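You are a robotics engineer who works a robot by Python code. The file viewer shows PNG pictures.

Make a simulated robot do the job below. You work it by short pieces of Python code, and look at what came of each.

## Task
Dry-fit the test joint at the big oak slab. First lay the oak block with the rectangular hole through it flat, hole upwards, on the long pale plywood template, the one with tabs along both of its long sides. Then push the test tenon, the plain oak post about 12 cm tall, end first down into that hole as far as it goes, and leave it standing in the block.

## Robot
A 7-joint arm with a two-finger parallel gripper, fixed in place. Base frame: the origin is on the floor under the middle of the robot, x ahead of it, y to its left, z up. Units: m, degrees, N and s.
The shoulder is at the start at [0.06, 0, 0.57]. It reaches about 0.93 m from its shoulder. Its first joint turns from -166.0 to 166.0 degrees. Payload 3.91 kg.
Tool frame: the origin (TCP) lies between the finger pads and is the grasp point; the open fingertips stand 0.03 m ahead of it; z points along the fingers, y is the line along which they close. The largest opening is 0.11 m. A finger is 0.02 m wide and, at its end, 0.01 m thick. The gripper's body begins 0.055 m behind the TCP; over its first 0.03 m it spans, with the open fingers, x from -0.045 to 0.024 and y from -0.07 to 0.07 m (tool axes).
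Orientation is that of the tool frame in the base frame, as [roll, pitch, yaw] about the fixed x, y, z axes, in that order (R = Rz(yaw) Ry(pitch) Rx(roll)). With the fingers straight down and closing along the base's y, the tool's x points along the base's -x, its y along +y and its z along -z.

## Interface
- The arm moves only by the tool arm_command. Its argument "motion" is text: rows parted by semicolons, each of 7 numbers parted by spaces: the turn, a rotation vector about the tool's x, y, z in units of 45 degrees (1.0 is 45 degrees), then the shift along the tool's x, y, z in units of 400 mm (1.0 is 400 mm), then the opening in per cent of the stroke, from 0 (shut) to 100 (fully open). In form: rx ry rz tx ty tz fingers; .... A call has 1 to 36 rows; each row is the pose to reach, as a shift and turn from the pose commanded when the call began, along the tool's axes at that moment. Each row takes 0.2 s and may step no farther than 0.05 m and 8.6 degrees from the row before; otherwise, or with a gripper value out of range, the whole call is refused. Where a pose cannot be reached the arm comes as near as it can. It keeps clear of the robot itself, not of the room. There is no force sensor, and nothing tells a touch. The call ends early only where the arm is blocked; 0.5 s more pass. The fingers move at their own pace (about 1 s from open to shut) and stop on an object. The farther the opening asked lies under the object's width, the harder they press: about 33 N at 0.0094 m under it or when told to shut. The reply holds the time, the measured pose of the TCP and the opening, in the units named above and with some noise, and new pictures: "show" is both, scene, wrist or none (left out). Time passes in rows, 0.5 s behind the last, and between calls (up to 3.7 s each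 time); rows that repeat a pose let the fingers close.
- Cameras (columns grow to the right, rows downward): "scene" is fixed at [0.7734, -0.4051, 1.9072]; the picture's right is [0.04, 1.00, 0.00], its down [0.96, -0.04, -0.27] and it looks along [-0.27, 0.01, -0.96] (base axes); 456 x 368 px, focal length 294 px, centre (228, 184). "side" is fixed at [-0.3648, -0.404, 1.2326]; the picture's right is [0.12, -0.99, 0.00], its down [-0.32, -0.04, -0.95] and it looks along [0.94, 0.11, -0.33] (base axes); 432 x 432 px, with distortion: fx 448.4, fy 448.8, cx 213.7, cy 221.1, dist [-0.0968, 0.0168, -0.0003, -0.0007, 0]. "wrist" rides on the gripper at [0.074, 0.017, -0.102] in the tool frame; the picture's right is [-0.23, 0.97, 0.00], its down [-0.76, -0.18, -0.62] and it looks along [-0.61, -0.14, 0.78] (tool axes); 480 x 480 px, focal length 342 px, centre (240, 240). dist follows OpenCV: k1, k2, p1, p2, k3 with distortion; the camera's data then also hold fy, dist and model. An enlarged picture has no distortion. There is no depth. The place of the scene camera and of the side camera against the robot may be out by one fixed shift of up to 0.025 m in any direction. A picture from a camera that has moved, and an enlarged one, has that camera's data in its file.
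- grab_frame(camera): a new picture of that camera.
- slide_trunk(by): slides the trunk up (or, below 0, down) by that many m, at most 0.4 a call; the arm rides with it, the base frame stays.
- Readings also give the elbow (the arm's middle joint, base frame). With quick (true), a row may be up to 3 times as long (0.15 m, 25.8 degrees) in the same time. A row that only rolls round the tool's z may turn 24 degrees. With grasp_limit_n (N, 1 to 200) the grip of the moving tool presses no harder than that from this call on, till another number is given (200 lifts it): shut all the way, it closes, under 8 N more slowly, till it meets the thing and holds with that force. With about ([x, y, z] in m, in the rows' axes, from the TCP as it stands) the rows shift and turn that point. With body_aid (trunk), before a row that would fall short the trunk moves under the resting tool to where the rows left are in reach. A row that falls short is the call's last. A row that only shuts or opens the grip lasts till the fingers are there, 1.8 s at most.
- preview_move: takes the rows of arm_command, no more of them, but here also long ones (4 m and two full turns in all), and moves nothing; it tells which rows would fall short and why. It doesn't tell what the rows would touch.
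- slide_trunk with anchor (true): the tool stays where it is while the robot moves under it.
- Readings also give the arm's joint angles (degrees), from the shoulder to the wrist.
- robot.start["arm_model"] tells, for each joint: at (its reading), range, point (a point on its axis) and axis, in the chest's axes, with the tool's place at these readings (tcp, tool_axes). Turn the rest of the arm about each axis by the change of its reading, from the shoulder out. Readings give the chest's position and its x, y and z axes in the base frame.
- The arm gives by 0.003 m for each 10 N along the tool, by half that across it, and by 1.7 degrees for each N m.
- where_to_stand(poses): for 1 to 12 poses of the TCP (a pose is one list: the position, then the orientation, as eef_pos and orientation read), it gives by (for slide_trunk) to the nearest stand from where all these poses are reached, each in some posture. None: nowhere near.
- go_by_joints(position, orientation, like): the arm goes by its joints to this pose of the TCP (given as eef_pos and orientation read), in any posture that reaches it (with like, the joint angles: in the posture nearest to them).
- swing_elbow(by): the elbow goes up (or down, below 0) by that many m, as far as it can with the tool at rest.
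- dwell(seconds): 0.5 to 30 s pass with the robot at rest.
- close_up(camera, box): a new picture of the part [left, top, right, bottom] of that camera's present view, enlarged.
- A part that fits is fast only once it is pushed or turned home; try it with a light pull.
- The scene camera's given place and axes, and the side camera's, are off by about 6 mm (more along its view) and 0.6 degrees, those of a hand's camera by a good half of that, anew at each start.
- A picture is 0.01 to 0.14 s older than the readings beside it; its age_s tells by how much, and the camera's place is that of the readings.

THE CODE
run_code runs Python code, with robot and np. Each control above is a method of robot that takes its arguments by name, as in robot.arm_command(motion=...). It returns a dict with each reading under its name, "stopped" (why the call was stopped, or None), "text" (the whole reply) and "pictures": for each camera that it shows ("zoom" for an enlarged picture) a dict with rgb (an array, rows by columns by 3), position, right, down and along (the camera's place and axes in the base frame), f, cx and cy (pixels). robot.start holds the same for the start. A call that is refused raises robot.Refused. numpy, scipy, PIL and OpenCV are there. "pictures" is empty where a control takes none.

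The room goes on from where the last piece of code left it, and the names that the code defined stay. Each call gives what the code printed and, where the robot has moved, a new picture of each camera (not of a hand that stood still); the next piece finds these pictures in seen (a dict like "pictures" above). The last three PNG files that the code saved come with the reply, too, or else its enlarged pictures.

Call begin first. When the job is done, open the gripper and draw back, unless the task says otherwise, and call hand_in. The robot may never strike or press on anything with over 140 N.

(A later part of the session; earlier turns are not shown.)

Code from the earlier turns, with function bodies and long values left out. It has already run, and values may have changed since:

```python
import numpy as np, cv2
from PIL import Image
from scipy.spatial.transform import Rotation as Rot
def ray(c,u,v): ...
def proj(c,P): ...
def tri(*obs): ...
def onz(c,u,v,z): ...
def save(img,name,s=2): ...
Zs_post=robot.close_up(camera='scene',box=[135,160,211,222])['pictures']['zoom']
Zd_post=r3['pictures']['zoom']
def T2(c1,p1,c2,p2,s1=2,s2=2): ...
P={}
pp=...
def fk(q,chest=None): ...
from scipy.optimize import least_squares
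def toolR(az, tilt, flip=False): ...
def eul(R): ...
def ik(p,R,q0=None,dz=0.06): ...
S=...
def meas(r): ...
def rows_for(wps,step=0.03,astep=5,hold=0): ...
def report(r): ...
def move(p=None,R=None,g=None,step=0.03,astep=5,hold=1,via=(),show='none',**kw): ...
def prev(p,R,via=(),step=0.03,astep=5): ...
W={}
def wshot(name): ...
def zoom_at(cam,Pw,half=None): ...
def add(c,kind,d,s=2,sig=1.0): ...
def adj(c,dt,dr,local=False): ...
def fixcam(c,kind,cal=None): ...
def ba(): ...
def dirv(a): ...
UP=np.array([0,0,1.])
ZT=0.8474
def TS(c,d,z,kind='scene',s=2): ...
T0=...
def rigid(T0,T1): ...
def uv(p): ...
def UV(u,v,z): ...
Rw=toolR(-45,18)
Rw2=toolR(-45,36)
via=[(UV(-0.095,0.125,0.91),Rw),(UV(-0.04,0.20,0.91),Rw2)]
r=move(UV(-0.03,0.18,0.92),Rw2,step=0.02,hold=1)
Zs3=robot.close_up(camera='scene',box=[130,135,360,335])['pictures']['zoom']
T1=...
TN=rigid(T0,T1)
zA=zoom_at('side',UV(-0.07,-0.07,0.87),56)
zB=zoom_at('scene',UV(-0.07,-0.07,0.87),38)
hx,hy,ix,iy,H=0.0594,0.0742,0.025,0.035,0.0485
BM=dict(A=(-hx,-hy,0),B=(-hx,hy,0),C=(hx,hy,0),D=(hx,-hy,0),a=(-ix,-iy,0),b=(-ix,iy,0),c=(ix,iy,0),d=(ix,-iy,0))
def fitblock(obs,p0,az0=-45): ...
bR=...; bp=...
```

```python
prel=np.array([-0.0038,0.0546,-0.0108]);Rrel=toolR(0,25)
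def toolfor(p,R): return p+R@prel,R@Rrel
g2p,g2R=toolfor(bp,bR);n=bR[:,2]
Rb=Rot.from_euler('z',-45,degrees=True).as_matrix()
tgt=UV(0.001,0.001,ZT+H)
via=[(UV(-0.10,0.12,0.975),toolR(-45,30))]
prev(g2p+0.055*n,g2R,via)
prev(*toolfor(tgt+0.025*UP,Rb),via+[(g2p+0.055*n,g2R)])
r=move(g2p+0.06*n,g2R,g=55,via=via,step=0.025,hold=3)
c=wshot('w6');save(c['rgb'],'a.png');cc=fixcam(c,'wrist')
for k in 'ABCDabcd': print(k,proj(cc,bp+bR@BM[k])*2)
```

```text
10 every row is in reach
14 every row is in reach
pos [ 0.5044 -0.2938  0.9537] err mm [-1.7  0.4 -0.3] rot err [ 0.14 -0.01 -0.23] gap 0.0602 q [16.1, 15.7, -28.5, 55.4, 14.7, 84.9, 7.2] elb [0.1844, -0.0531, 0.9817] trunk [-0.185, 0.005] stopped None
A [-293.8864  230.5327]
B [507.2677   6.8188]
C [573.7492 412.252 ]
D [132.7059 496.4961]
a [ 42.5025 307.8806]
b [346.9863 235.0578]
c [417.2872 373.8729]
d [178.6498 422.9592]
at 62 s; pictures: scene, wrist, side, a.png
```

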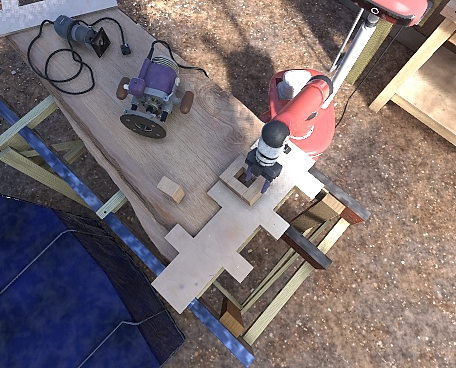

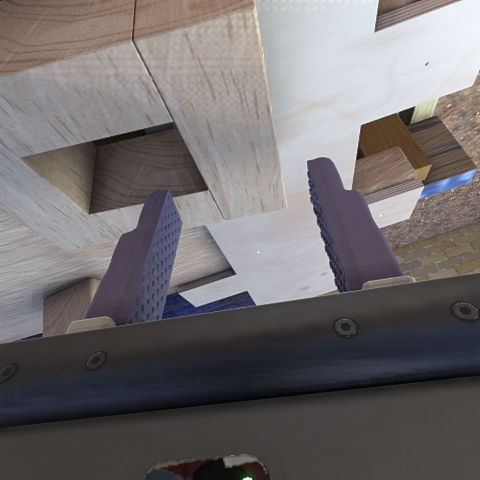

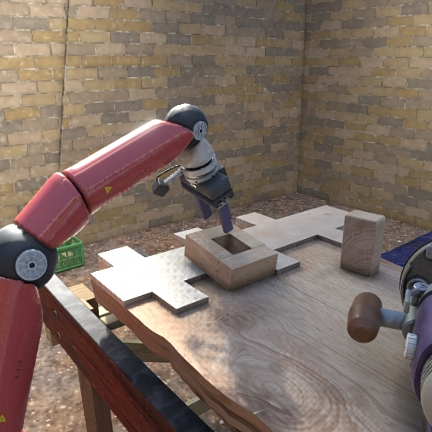

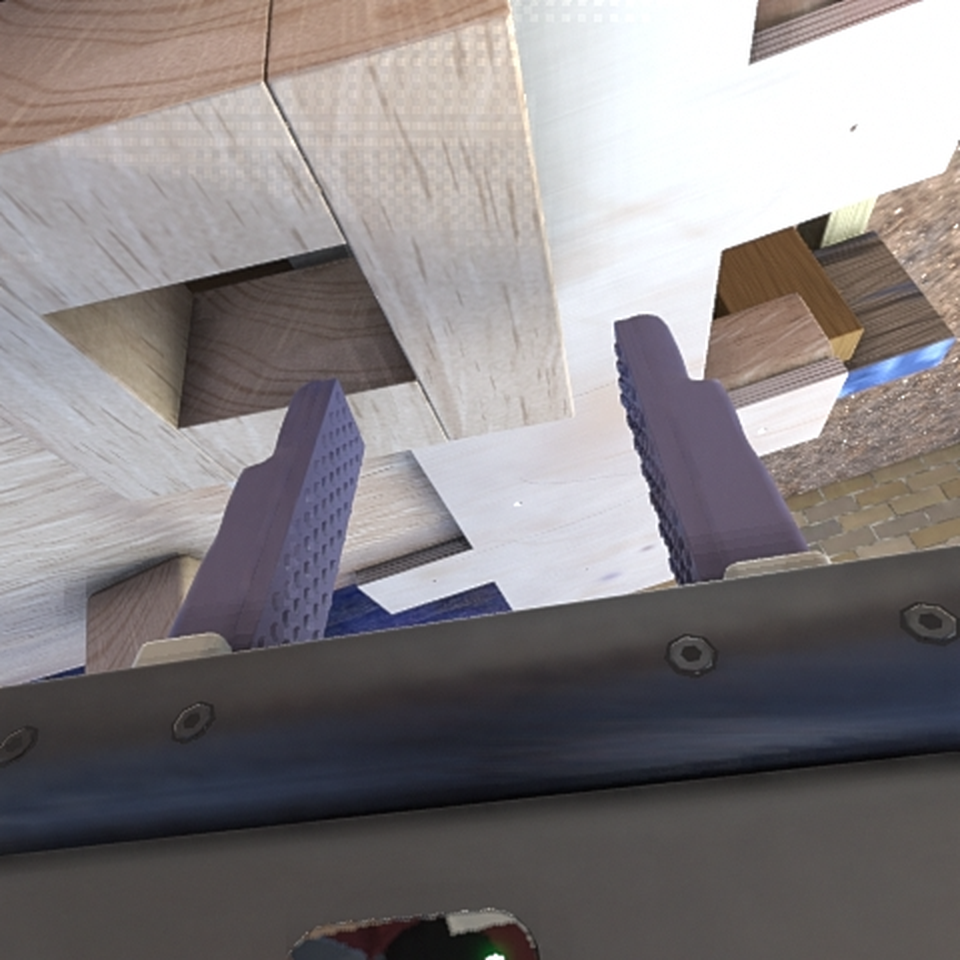

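```python
r=move(g2p+[0.0012,0,0],g2R,step=0.008,hold=2)
c=wshot('w7');save(c['rgb'],'a.png')
assert np.linalg.norm(meas(r)[0]-S['p'])<0.0035
r=move(g=40,hold=1)
r=move(g=0,hold=4)
G2=meas(r);c=wshot('g2');save(c['rgb'],'b.png')
z=zoom_at('side',UV(-0.07,-0.05,0.88),56);save(z['rgb'],'c.png')
```

```text
pos [ 0.5131 -0.2869  0.8941] err mm [-1.   0.4 -0.6] rot err [ 0.14 -0.01 -0.23] gap 0.0602 q [12.4, 12.0, -27.7, 70.7, 11.7, 72.8, 8.0] elb [0.1643, -0.0403, 0.9895] trunk [-0.185, 0.005] stopped None
pos [ 0.513  -0.287   0.8943] err mm [-1.1  0.3 -0.4] rot err [ 0.15  0.13 -0.37] gap 0.0442 q [12.4, 12.1, -27.7, 70.6, 11.7, 72.9, 8.0] elb [0.1643, -0.0403, 0.9895] trunk [-0.185, 0.005] stopped None
pos [ 0.5129 -0.2871  0.8945] err mm [-1.2  0.2 -0.2] rot err [ 0.17  0.26 -0.41] gap 0.0399 q [12.4, 12.1, -27.7, 70.5, 11.6, 73.1, 8.1] elb [0.1643, -0.0403, 0.9895] trunk [-0.185, 0.005] stopped None
at 66 s; pictures: scene, wrist, side, a.png, b.png, c.png
```

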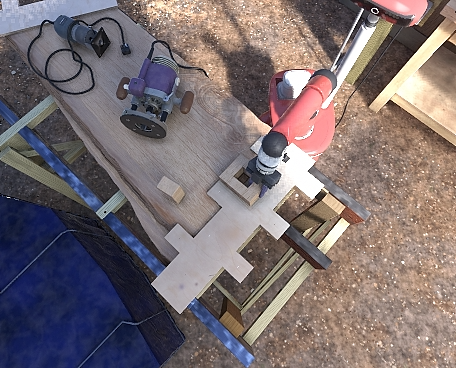

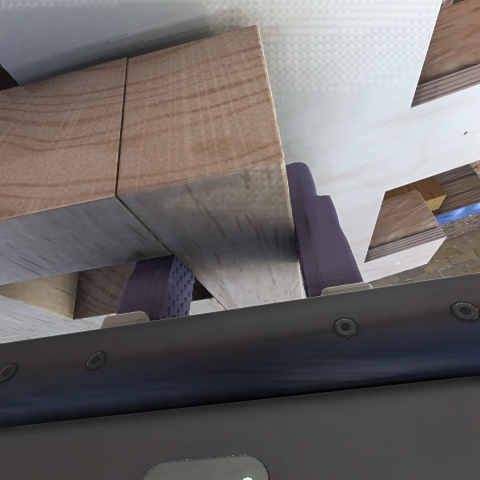

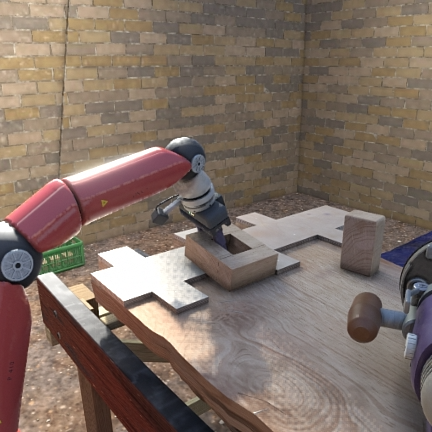

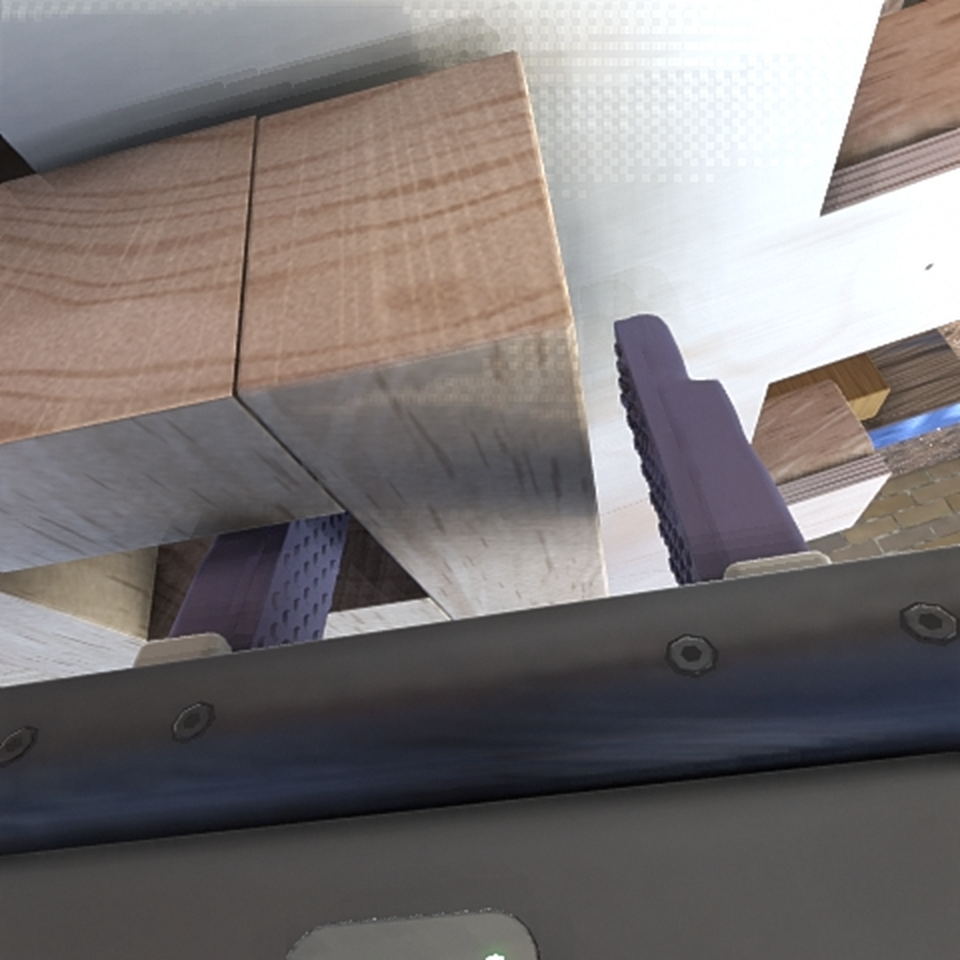

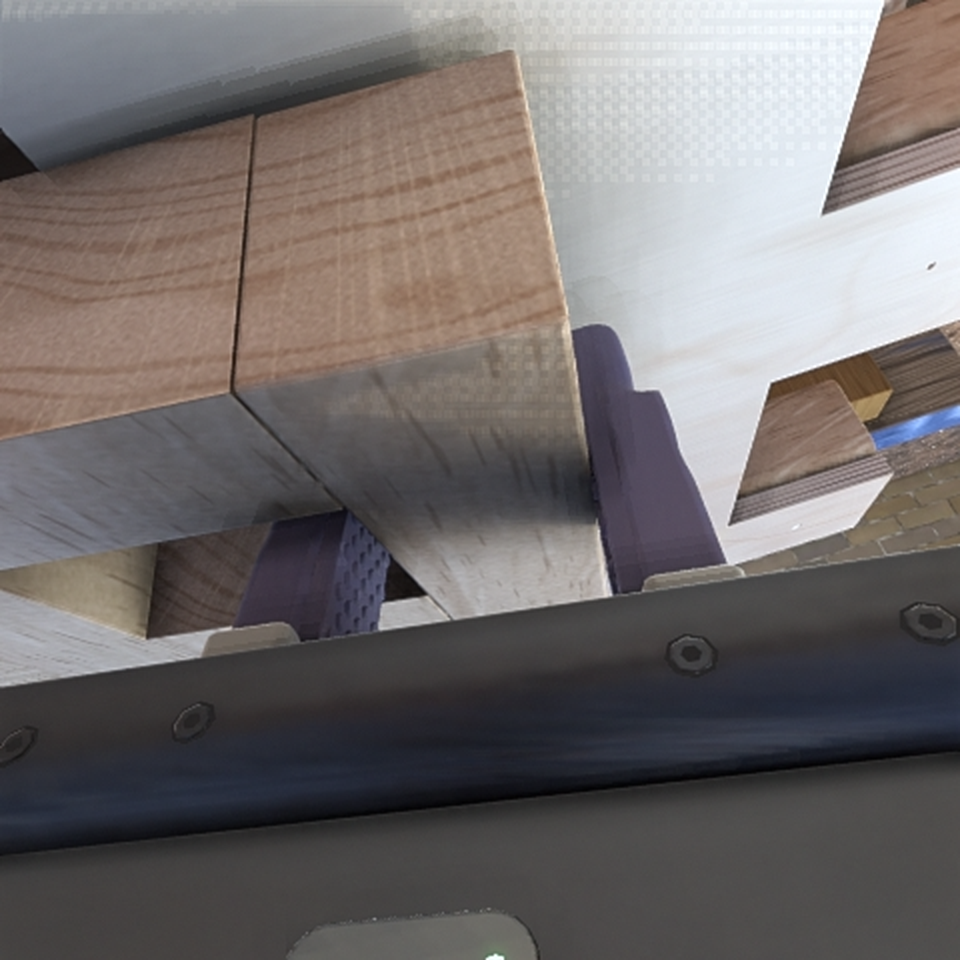

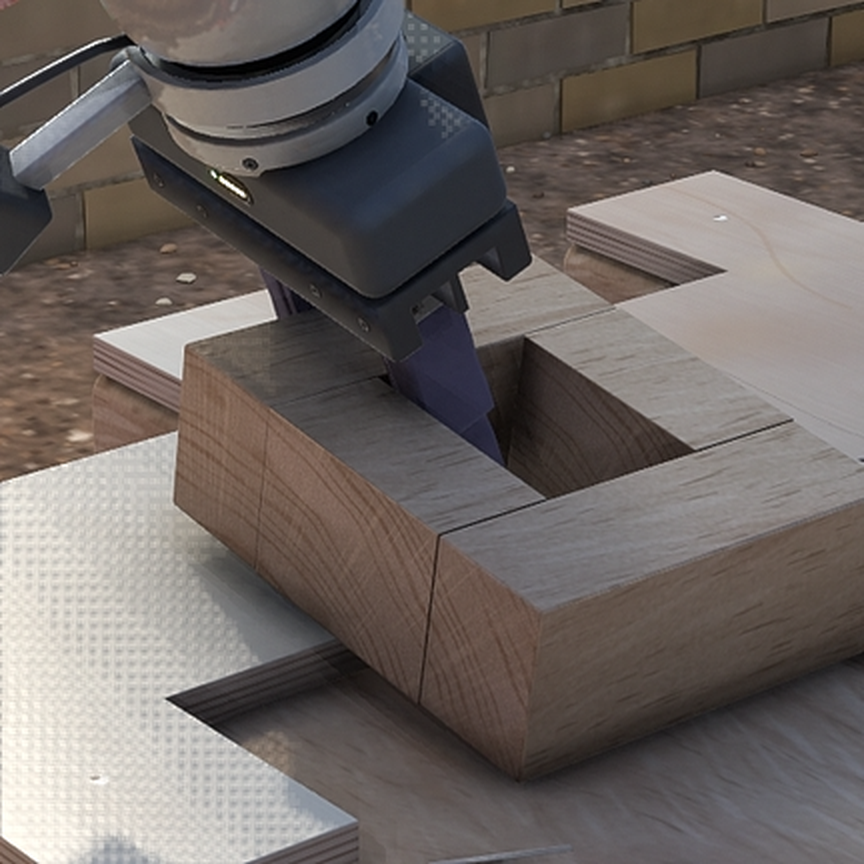

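```python
def slip(ref,c,box):
    x0,y0,x1,y1=box;g=lambda a:cv2.GaussianBlur(cv2.cvtColor(a,cv2.COLOR_RGB2GRAY).astype(np.float32),(0,0),1)
    a,b=g(ref['rgb']),g(c['rgb']);m=15
    res=cv2.matchTemplate(b[y0-m:y1+m,x0-m:x1+m],a[y0:y1,x0:x1],cv2.TM_CCOEFF_NORMED);_,mx,_,loc=cv2.minMaxLoc(res)
    return loc[0]-m,loc[1]-m,round(mx,2)
def carry(p,R,ref,box,wmin,**kw):
    r=move(p,R,show='wrist',**kw);s=slip(ref,r['pictures']['wrist'],box);print('   slip',s)
    assert r['finger_gap']>wmin and abs(s[0])<4 and abs(s[1])<4,'slipped'
    return r
Rrel=bR.T@G2[1];prel=bR.T@(G2[0]-bp)
box=(70,90,230,190)
carry(*toolfor(bp+0.012*UP-0.003*dirv(-45),bR),W['g2'],box,0.037,step=0.004,hold=0)
b1=np.r_[(bp-0.003*dirv(-45))[:2],ZT+H+0.020]
carry(*toolfor(b1,Rb),W['g2'],box,0.037,step=0.004,astep=2,hold=1)
z=zoom_at('side',UV(-0.07,-0.05,0.88),62);save(z['rgb'],'c.png')
```

```text
pos [ 0.5089 -0.2864  0.9072] err mm [-1.9 -1.4  0.7] rot err [ 0.33 -0.08  0.32] gap 0.0399 q [12.8, 12.2, -27.7, 68.2, 12.0, 75.5, 8.1] elb [0.1647, -0.0398, 0.9903] trunk [-0.185, 0.005] stopped None
   slip (0, 0, 0.94)
pos [ 0.5096 -0.2871  0.9047] err mm [-0.5 -1.3 -0.1] rot err [0.03 0.07 0.11] gap 0.0399 q [9.1, 13.3, -28.4, 66.7, 2.1, 76.9, 10.0] elb [0.1751, -0.0358, 0.9875] trunk [-0.185, 0.005] stopped None
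   slip (0, 0, 0.92)
at 69 s; pictures: scene, wrist, side, c.png
```

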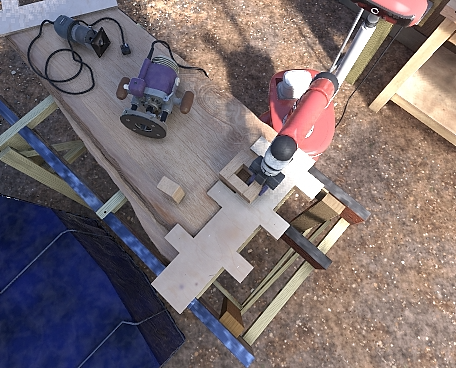

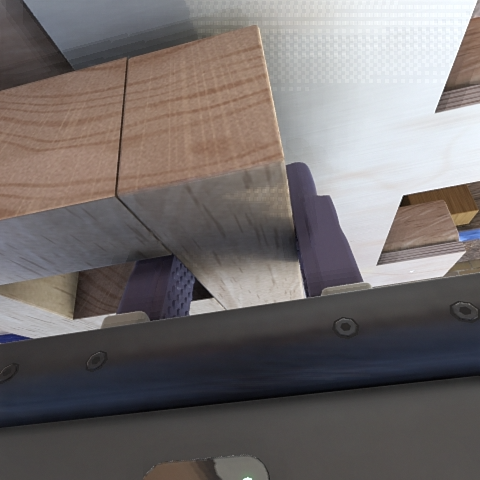

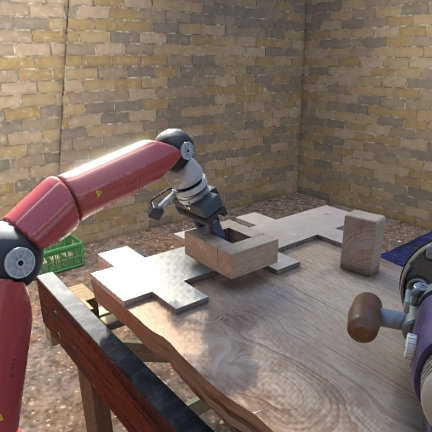

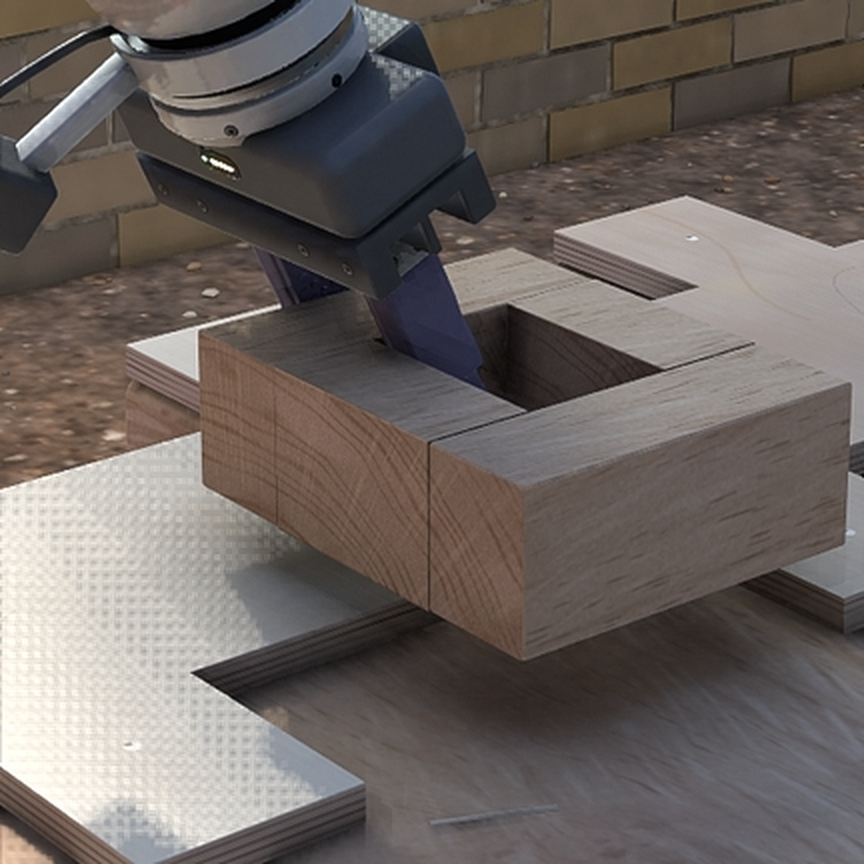

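```python
b2=tgt+0.015*UP
for f in (0.2,0.4,0.6,0.8,1.0):
    carry(*toolfor(b1+(b2-b1)*f,Rb),W['g2'],box,0.037,step=0.007,hold=0)
zA=zoom_at('side',tgt-0.02*UP,52);save(zA['rgb'],'a.png')
zB=zoom_at('scene',tgt-0.02*UP,42);save(zB['rgb'],'b.png')
```

```text
pos [ 0.5319 -0.2857  0.9038] err mm [ 0.6 -0.6 -0. ] rot err [0.03 0.07 0.11] gap 0.0399 q [9.7, 16.8, -27.9, 62.3, 3.5, 78.3, 10.6] elb [0.1967, -0.0413, 0.9782] trunk [-0.185, 0.005] stopped None
   slip (0, 0, 0.91)
pos [ 0.5522 -0.2855  0.9027] err mm [-0.3 -1.1 -0.1] rot err [0.09 0.   0.16] gap 0.0399 q [10.4, 20.3, -27.4, 57.5, 4.7, 79.8, 11.2] elb [0.2176, -0.0471, 0.9725] trunk [-0.185, 0.005] stopped None
   slip (0, 0, 0.91)
pos [ 0.5739 -0.2841  0.9012] err mm [ 0.3 -0.4 -0.6] rot err [0.09 0.   0.16] gap 0.0399 q [11.4, 24.1, -26.9, 52.2, 6.0, 81.6, 11.9] elb [0.2381, -0.0546, 0.9601] trunk [-0.185, 0.005] stopped None
   slip (0, 0, 0.89)
pos [ 0.5952 -0.2838  0.9   ] err mm [ 0.4 -0.8 -0.8] rot err [0.03 0.07 0.11] gap 0.0399 q [12.7, 28.3, -26.3, 45.4, 7.2, 84.2, 12.8] elb [0.2598, -0.0621, 0.9435] trunk [-0.185, 0.005] stopped None
   slip (0, 0, 0.87)
pos [ 0.6152 -0.2837  0.9001] err mm [-0.7 -1.4  0.3] rot err [0.09 0.   0.16] gap 0.0399 q [14.5, 33.3, -25.5, 36.7, 8.7, 87.9, 13.7] elb [0.2836, -0.0755, 0.9258] trunk [-0.185, 0.005] stopped None
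   slip (0, 0, 0.87)
at 75 s; pictures: scene, wrist, side, a.png, b.png
```

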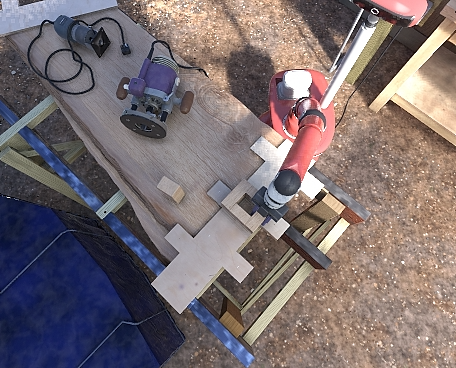

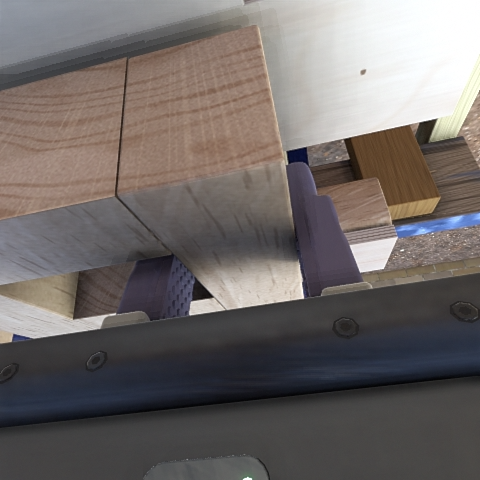

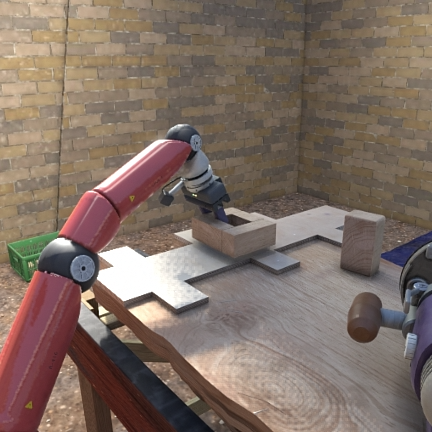

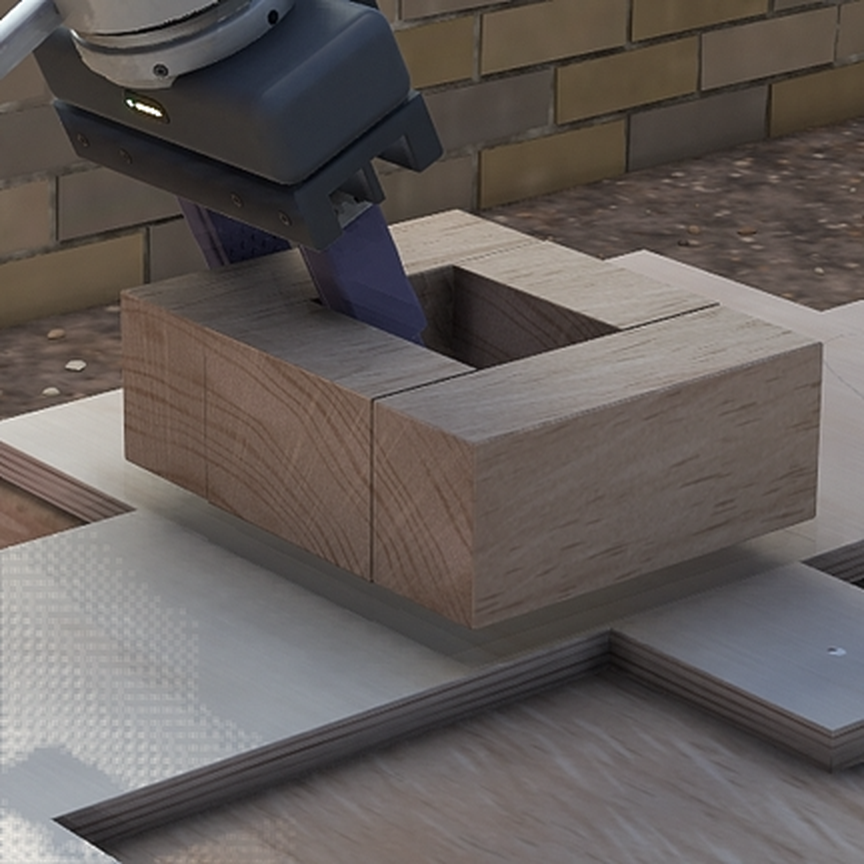

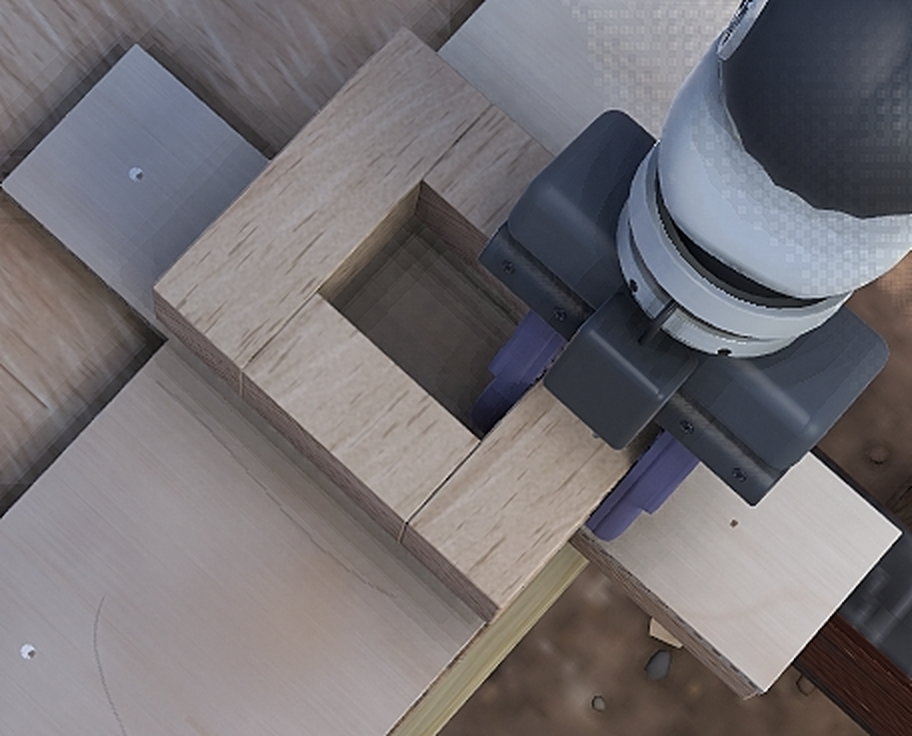

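```python
bp2,bR2=fitblock([(zB,'scene',dict(A=(405,27),C=(500,609),D=(153,289),a=(421,181),c=(481,438),d=(317,293))),
(zA,'side',dict(A=(472,445),B=(121,293),C=(452,210),D=(823,343),a=(476,370),b=(308,299),c=(454,265),d=(621,329),Ab=(473,629),Bb=(126,460),Db=(817,518)))],tgt)
print(bp2[2]-H-ZT)
carry(*toolfor(tgt+0.004*UP,Rb),W['g2'],box,0.037,step=0.004,hold=0)
r=carry(*toolfor(tgt-0.002*UP,Rb),W['g2'],box,0.037,step=0.002,hold=1)
zA=zoom_at('side',tgt-0.02*UP,52);save(zA['rgb'],'a.png')
```

```text
block [ 0.5794 -0.3245  0.9111] uv [0.0011 0.0001] rpy [ -0.0899  -0.041  -45.2292] rms 1.906409973537679
0.015235491543324042
pos [ 0.6158 -0.2837  0.8889] err mm [-0.1 -1.4  0.1] rot err [0.09 0.   0.16] gap 0.0399 q [13.2, 31.8, -25.7, 41.4, 8.0, 84.7, 13.8] elb [0.2773, -0.068, 0.9317] trunk [-0.185, 0.005] stopped None
   slip (0, 0, 0.93)
pos [ 0.6134 -0.2834  0.8861] err mm [-2.5 -1.1  3.3] rot err [ 0.02 -0.07  0.16] gap 0.0399 q [12.8, 31.3, -25.8, 42.9, 7.8, 83.7, 13.9] elb [0.2777, -0.0643, 0.9313] trunk [-0.185, 0.005] stopped None
   slip (0, 0, 0.93)
at 77 s; pictures: scene, wrist, side, a.png
```

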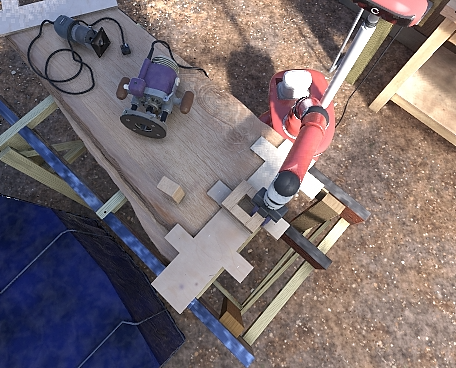

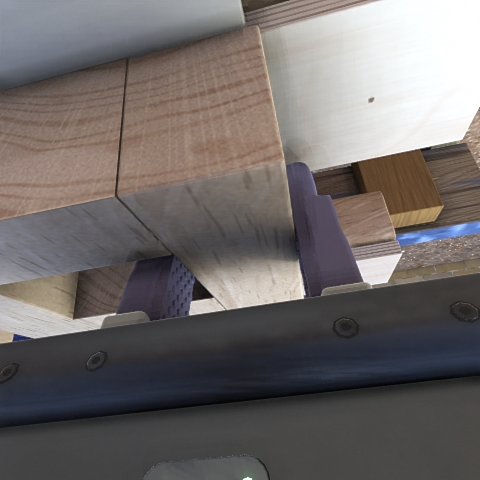

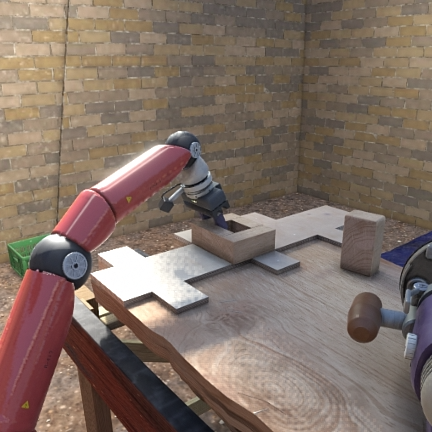

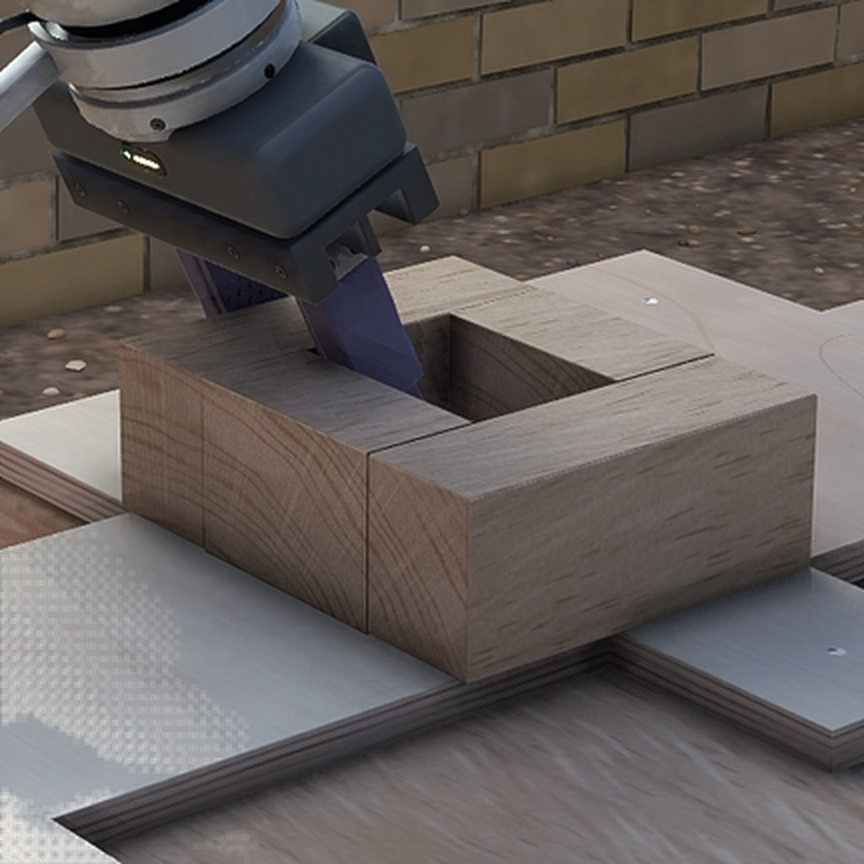

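```python
r=move(S['p']+0.0015*UP,hold=0)
r=move(g=55,hold=3)
r=move(S['p']-0.06*S['R'][:,2],step=0.01,hold=0)
prev(UV(-0.15,0.0,0.99),toolR(-45,25))
r=move(UV(-0.15,0.0,0.99),toolR(-45,15),g=100,step=0.025,hold=3)
c=wshot('w8');save(c['rgb'],'c.png')
zA=zoom_at('side',tgt-0.02*UP,46);save(zA['rgb'],'a.png')
zB=zoom_at('scene',tgt-0.02*UP,38);save(zB['rgb'],'b.png')
```

```text
pos [ 0.6134 -0.2834  0.8861] err mm [-2.5 -1.1  1.8] rot err [-0.04 -0.01  0.11] gap 0.0399 q [12.8, 31.3, -25.8, 43.0, 7.7, 83.6, 13.9] elb [0.2777, -0.0643, 0.9313] trunk [-0.185, 0.005] stopped None
pos [ 0.6147 -0.2834  0.8842] err mm [-1.2 -1.1 -0.1] rot err [-0.04 -0.01  0.11] gap 0.0608 q [12.6, 31.1, -25.8, 43.6, 7.6, 83.2, 13.9] elb [0.2761, -0.0645, 0.9337] trunk [-0.185, 0.005] stopped None
pos [ 0.5986 -0.2649  0.9385] err mm [ 0.3 -0.6 -0.3] rot err [-0.04 -0.01  0.11] gap 0.0608 q [15.1, 33.4, -25.2, 28.8, 8.6, 95.5, 14.6] elb [0.2833, -0.0738, 0.922] trunk [-0.185, 0.005] stopped None
5 every row is in reach
pos [ 0.4702 -0.2186  0.9901] err mm [-2.3 -0.9  0.1] rot err [ 0.14 -0.14 -0.05] gap 0.1099 q [10.5, 15.9, -25.6, 45.0, 4.5, 105.5, 12.4] elb [0.1877, -0.04, 0.9821] trunk [-0.185, 0.005] stopped None
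at 83 s; pictures: scene, wrist, side, c.png, a.png, b.png
```

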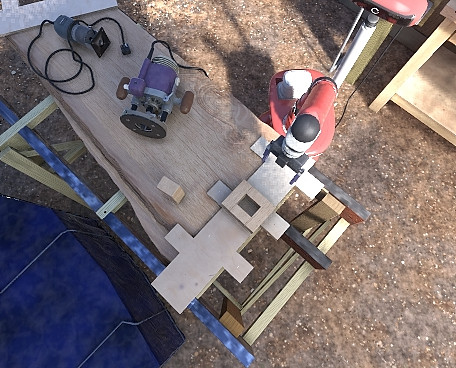

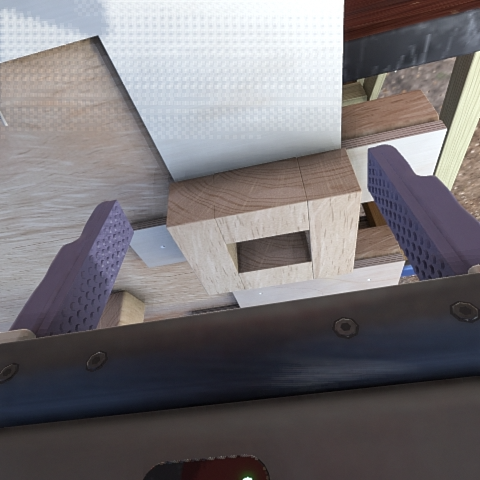

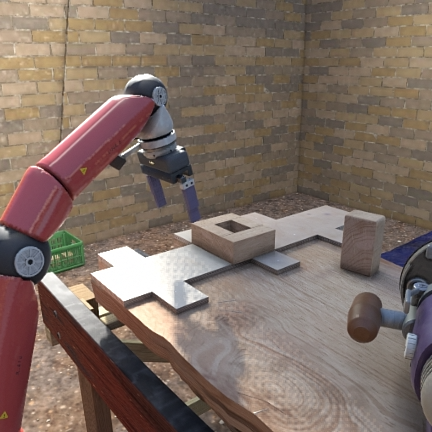

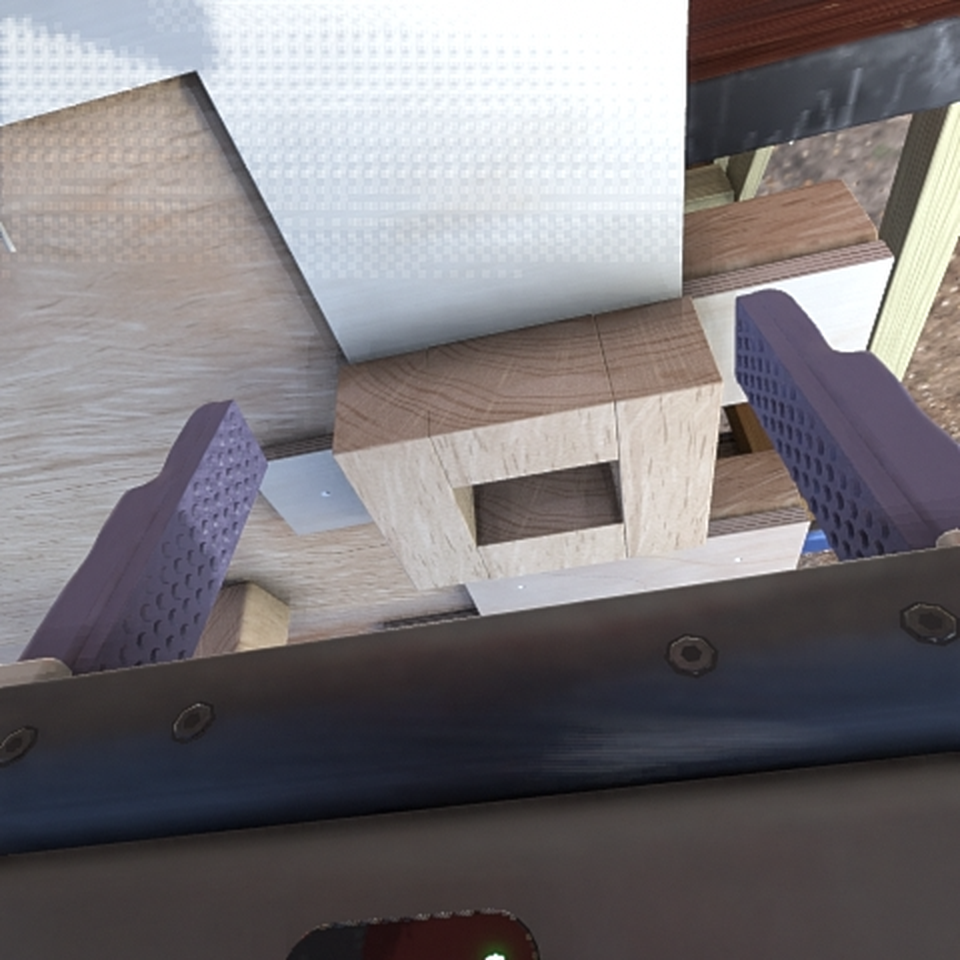

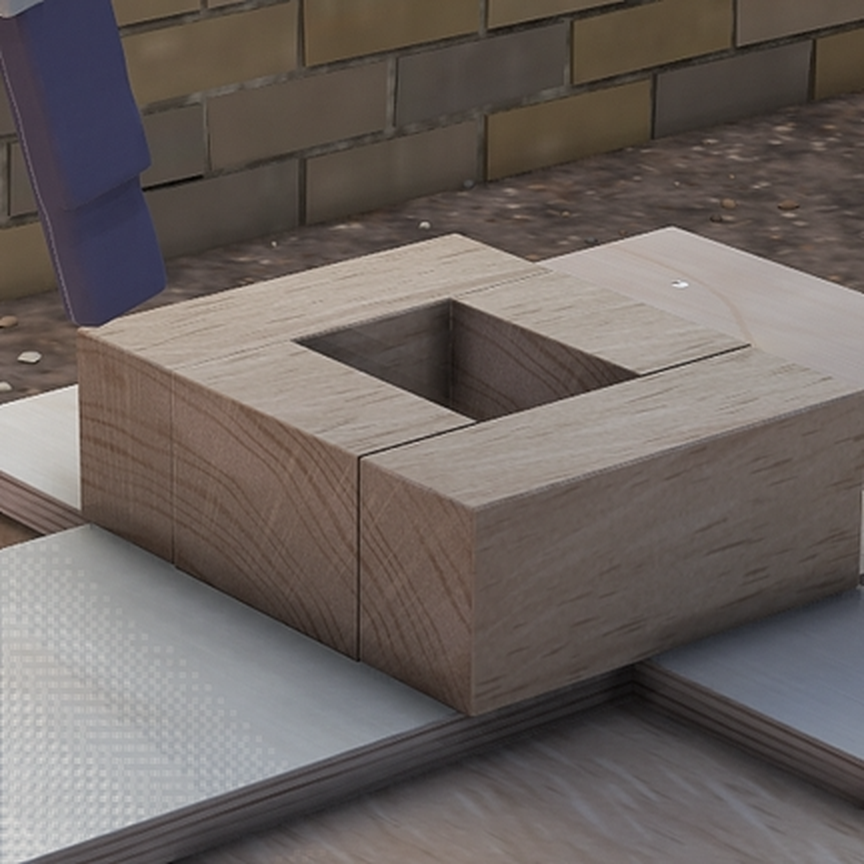

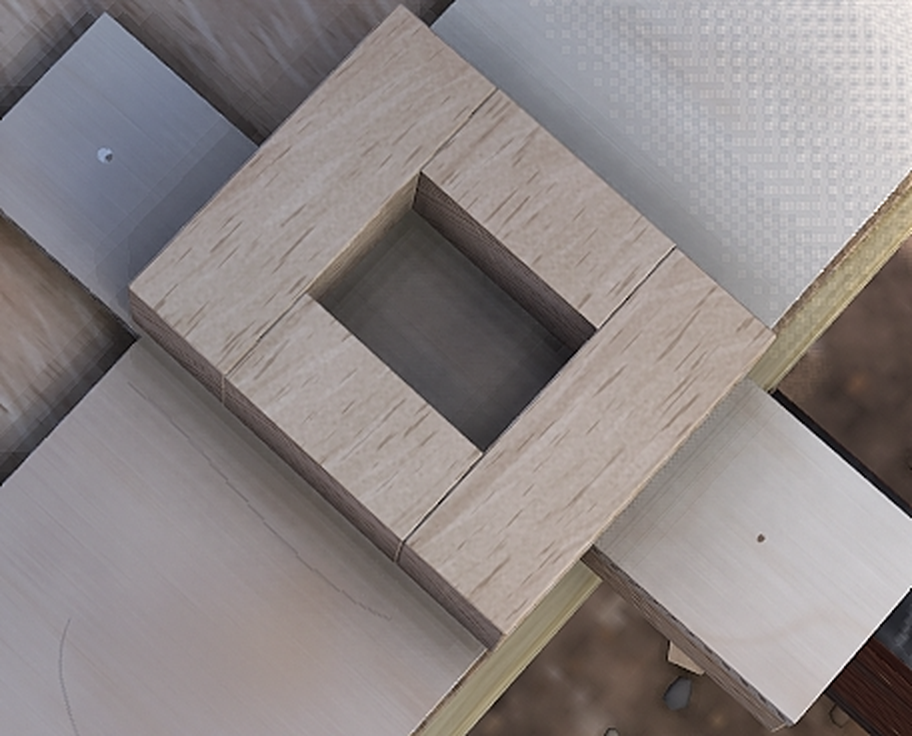

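```python
oB=(zB,'scene',dict(A=(401,5),B=(776,337),C=(503,635),D=(130,289),a=(420,171),b=(598,330),c=(483,455),d=(307,293)))
oA=(zA,'side',dict(A=(473,509),B=(78,329),C=(456,233),a=(478,422),b=(292,340),c=(451,298),d=(641,376),Ab=(470,716)))
oW=(W['w8'],'wrist',dict(A=(334,453),B=(722,381),C=(705,547),D=(418,592),a=(453,489),b=(619,460),c=(623,522),d=(478,547),Ab=(340,367),Bb=(690,296)))
hp,hR=fitblock([oA,oB],tgt);fitblock([oW],tgt);hp,hR=fitblock([oA,oB,oW],tgt)
zHA,zHB=zA,zB
for k in ['p1','p2','p3','p4']:
    a,b=pp[k];P[k],e=T2(fixcam(Zs_post,'scene'),a,fixcam(Zd_post,'side'),b,2,1);print(k,P[k],e)
pc=np.mean([P[k] for k in ['p1','p2','p3','p4']],0);print(pc)
v1=np.r_[(pc-0.17*dirv(-34))[:2],0.96];print(v1)
prev(v1,toolR(-34,35),[([0.40,-0.36,0.99],toolR(-40,25))])
r=move(v1,toolR(-34,35),via=[([0.40,-0.36,0.99],toolR(-40,25))],hold=2)
c=wshot('w9');save(c['rgb'],'c.png')
```

```text
block [ 0.579  -0.3235  0.897 ] uv [0.0001 0.0004] rpy [  0.1402  -0.0394 -45.459 ] rms 1.0502334083936784
block [ 0.5776 -0.3224  0.8983] uv [-0.0016  0.0002] rpy [ -0.1552  -0.3076 -45.4463] rms 0.8061365471600933
block [ 0.5788 -0.3235  0.8971] uv [-0.      0.0003] rpy [  0.0226  -0.1353 -45.4485] rms 1.1690410330177692
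p1 [ 0.4766 -0.6071  0.9544] [0.0005, 0.0005]
p2 [ 0.5127 -0.5536  0.9538] [0.0004, 0.0004]
p3 [ 0.5522 -0.5797  0.9536] [0.0001, 0.0001]
p4 [ 0.5149 -0.634   0.9525] [0.0001, 0.0001]
[ 0.5141 -0.5936  0.9536]
[ 0.3732 -0.4985  0.96  ]
11 every row is in reach
pos [ 0.3718 -0.4995  0.959 ] err mm [-1.4 -1.  -1. ] rot err [-0.01  0.13 -0.06] gap 0.1099 q [47.6, 23.9, -31.3, 45.8, 33.6, 84.1, -34.3] elb [0.1675, -0.1468, 0.9581] trunk [-0.185, 0.005] stopped None
at 85 s; pictures: scene, wrist, side, c.png
```

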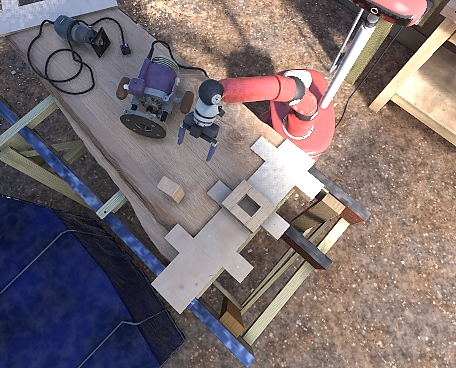

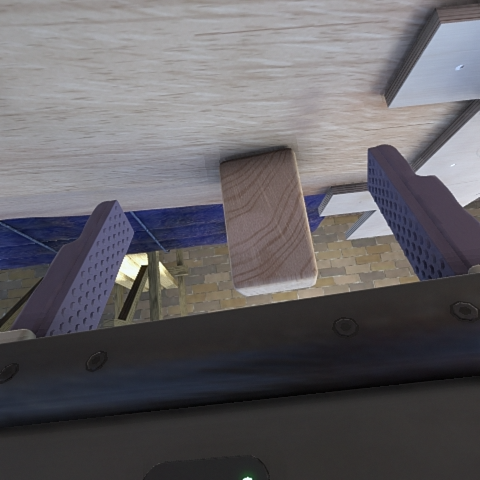

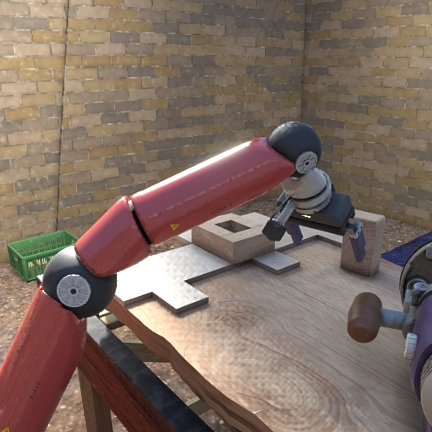

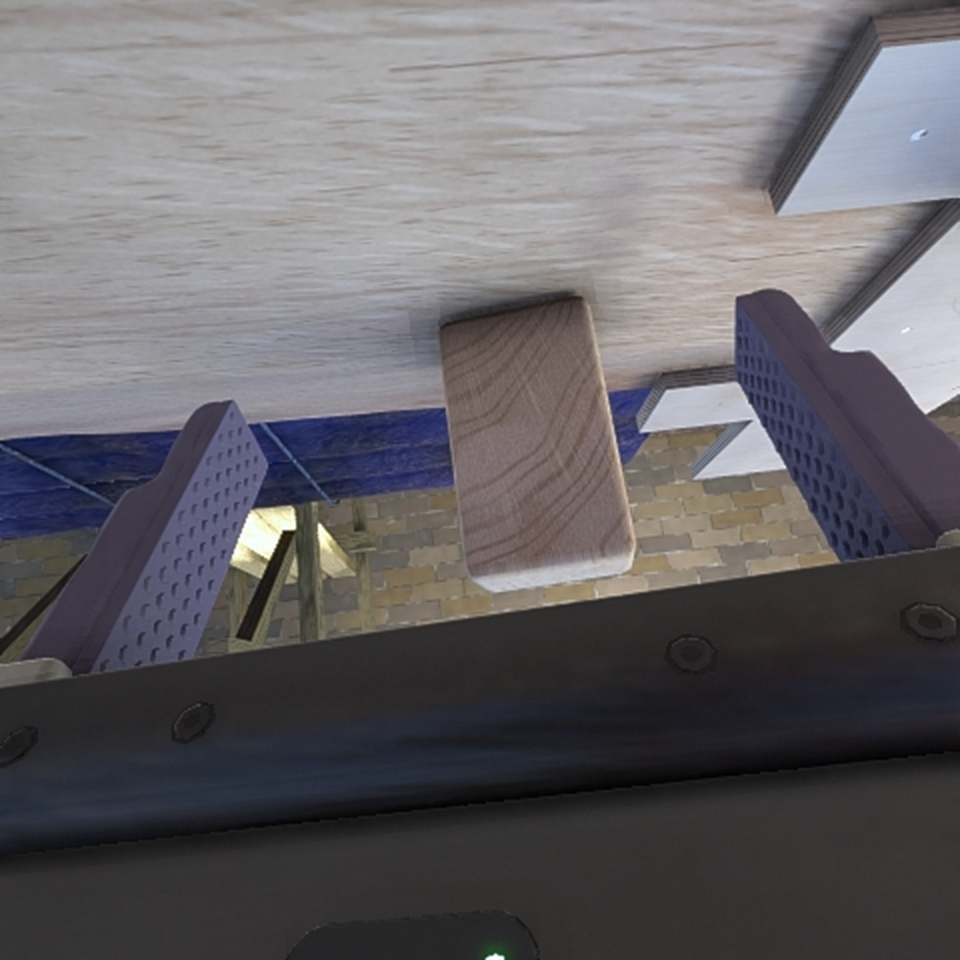

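```python
def raybox(o,d,p,R,h):
    o=R.T@(o-p);d=R.T@d;t0=-o@d;t=t0+np.linspace(-.08,.08,641)
    q=np.abs(o+t[:,None]*d)-h
    s=np.linalg.norm(np.maximum(q,0),axis=1)+np.minimum(q.max(1),0);i=s.argmin()
    t=t[i]+np.linspace(-3e-4,3e-4,61);q=np.abs(o+t[:,None]*d)-h
    return (np.linalg.norm(np.maximum(q,0),axis=1)+np.minimum(q.max(1),0)).min()
def rays(c,kind,ps,s=2):
    cc=fixcam(c,kind);return [ray(cc,u/s,v/s) for u,v in ps]
def outline(c,kind,p,R,dims,r,s=2):
    cc=fixcam(c,kind);h=np.array(dims)/2-r
    g=np.random.RandomState(0).randn(300,3);g/=np.linalg.norm(g,axis=1)[:,None]
    Q=np.concatenate([np.array([a,b,e])*h+g*r for a in(-1,1) for b in(-1,1) for e in(-1,1)])
    uv_=proj(cc,p+Q@R.T)*s;return cv2.convexHull(uv_.astype(np.float32))[:,0]
def overlay(c,polys,name,s=2):
    im=np.array(Image.fromarray(c['rgb']).resize((c['rgb'].shape[1]*s,c['rgb'].shape[0]*s),Image.LANCZOS))
    for pl_ in polys:
        pl_=np.r_[pl_,pl_[:1]]
        for a,b in zip(pl_[:-1],pl_[1:]):
            n=max(1,int(np.linalg.norm(b-a)/9))
            for t in np.arange(n)/n:
                u,v=(a+(b-a)*t-.5).round().astype(int)
                if 0<=u<im.shape[1]-1 and 0<=v<im.shape[0]-1: im[v:v+2,u:u+2]=(0,255,0)
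    Image.fromarray(im).save(name)
zW=robot.close_up(camera='wrist',box=[185,135,355,305])['pictures']['zoom']
RS=rays(W['w9'],'wrist',[(441,340),(448,420),(455,490),(466,565),(590,315),(606,390),(622,465),(634,540),(500,592),(560,583),(620,573)])
RS2=rays(Zd_post,'side',[(146,125),(137,225),(128,320),(321,135),(309,235),(297,330),(200,88),(250,99),(305,110),(165,101)],1)
RS3=rays(Zs_post,'scene',[(275,283),(305,243),(338,200),(380,200),(450,245),(520,288),(560,335),(585,375),(585,425),(535,497),(300,365),(330,403),(380,438),(490,505)])
def fpost(x):
    R=Rot.from_euler('z',x[2],degrees=True).as_matrix();dims=x[3:6]/1000;r=x[6]/1000;p=np.r_[x[:2]/1000,0.837+dims[2]/2]
    out=[]
    for L,off in((RS,x[7:10]/1000),(RS2,0),(RS3,0)):
        out+=[(raybox(o+off,d,p,R,dims/2-r)-r)*1000 for o,d in L]
    return np.r_[out,(x[6]-4)/3,x[7:10]*0.3]
s=least_squares(fpost,[514,-593.6,-34,47,67,119,4,0,0,0],x_scale=1,diff_step=None,loss='soft_l1')
print(s.x,s.fun.round(1));x=s.x
pR=Rot.from_euler('z',x[2],degrees=True).as_matrix();pd=x[3:6]/1000;pr=x[6]/1000;ppos=np.r_[x[:2]/1000,0.837+pd[2]/2]
overlay(zW,[outline(zW,'wrist',ppos-x[7:10]/1000,pR,pd,pr)],'a.png');overlay(Zd_post,[outline(Zd_post,'side',ppos,pR,pd,pr)],'b.png');overlay(Zs_post,[outline(Zs_post,'scene',ppos,pR,pd,pr)],'c.png')
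```

```text
[ 513.6478 -594.2148  -34.2324   47.7704   68.7624  118.0682    4.1437
   -0.0465   -0.7347   -0.5411] [-1.   0.2  0.8  0.  -0.3  0.2  0.7 -0.3  0.1  0.2 -0.2  0.2 -0.1 -0.3
 -0.4  0.1  0.3  0.2 -0.1  0.1 -0.2  0.3 -0.  -0.5  0.2 -0.2 -0.1 -0.
  0.1  0.2 -0.1 -0.3  0.8  0.1 -0.5  0.  -0.  -0.2 -0.2]
at 85 s; pictures: a.png, b.png, c.png
```

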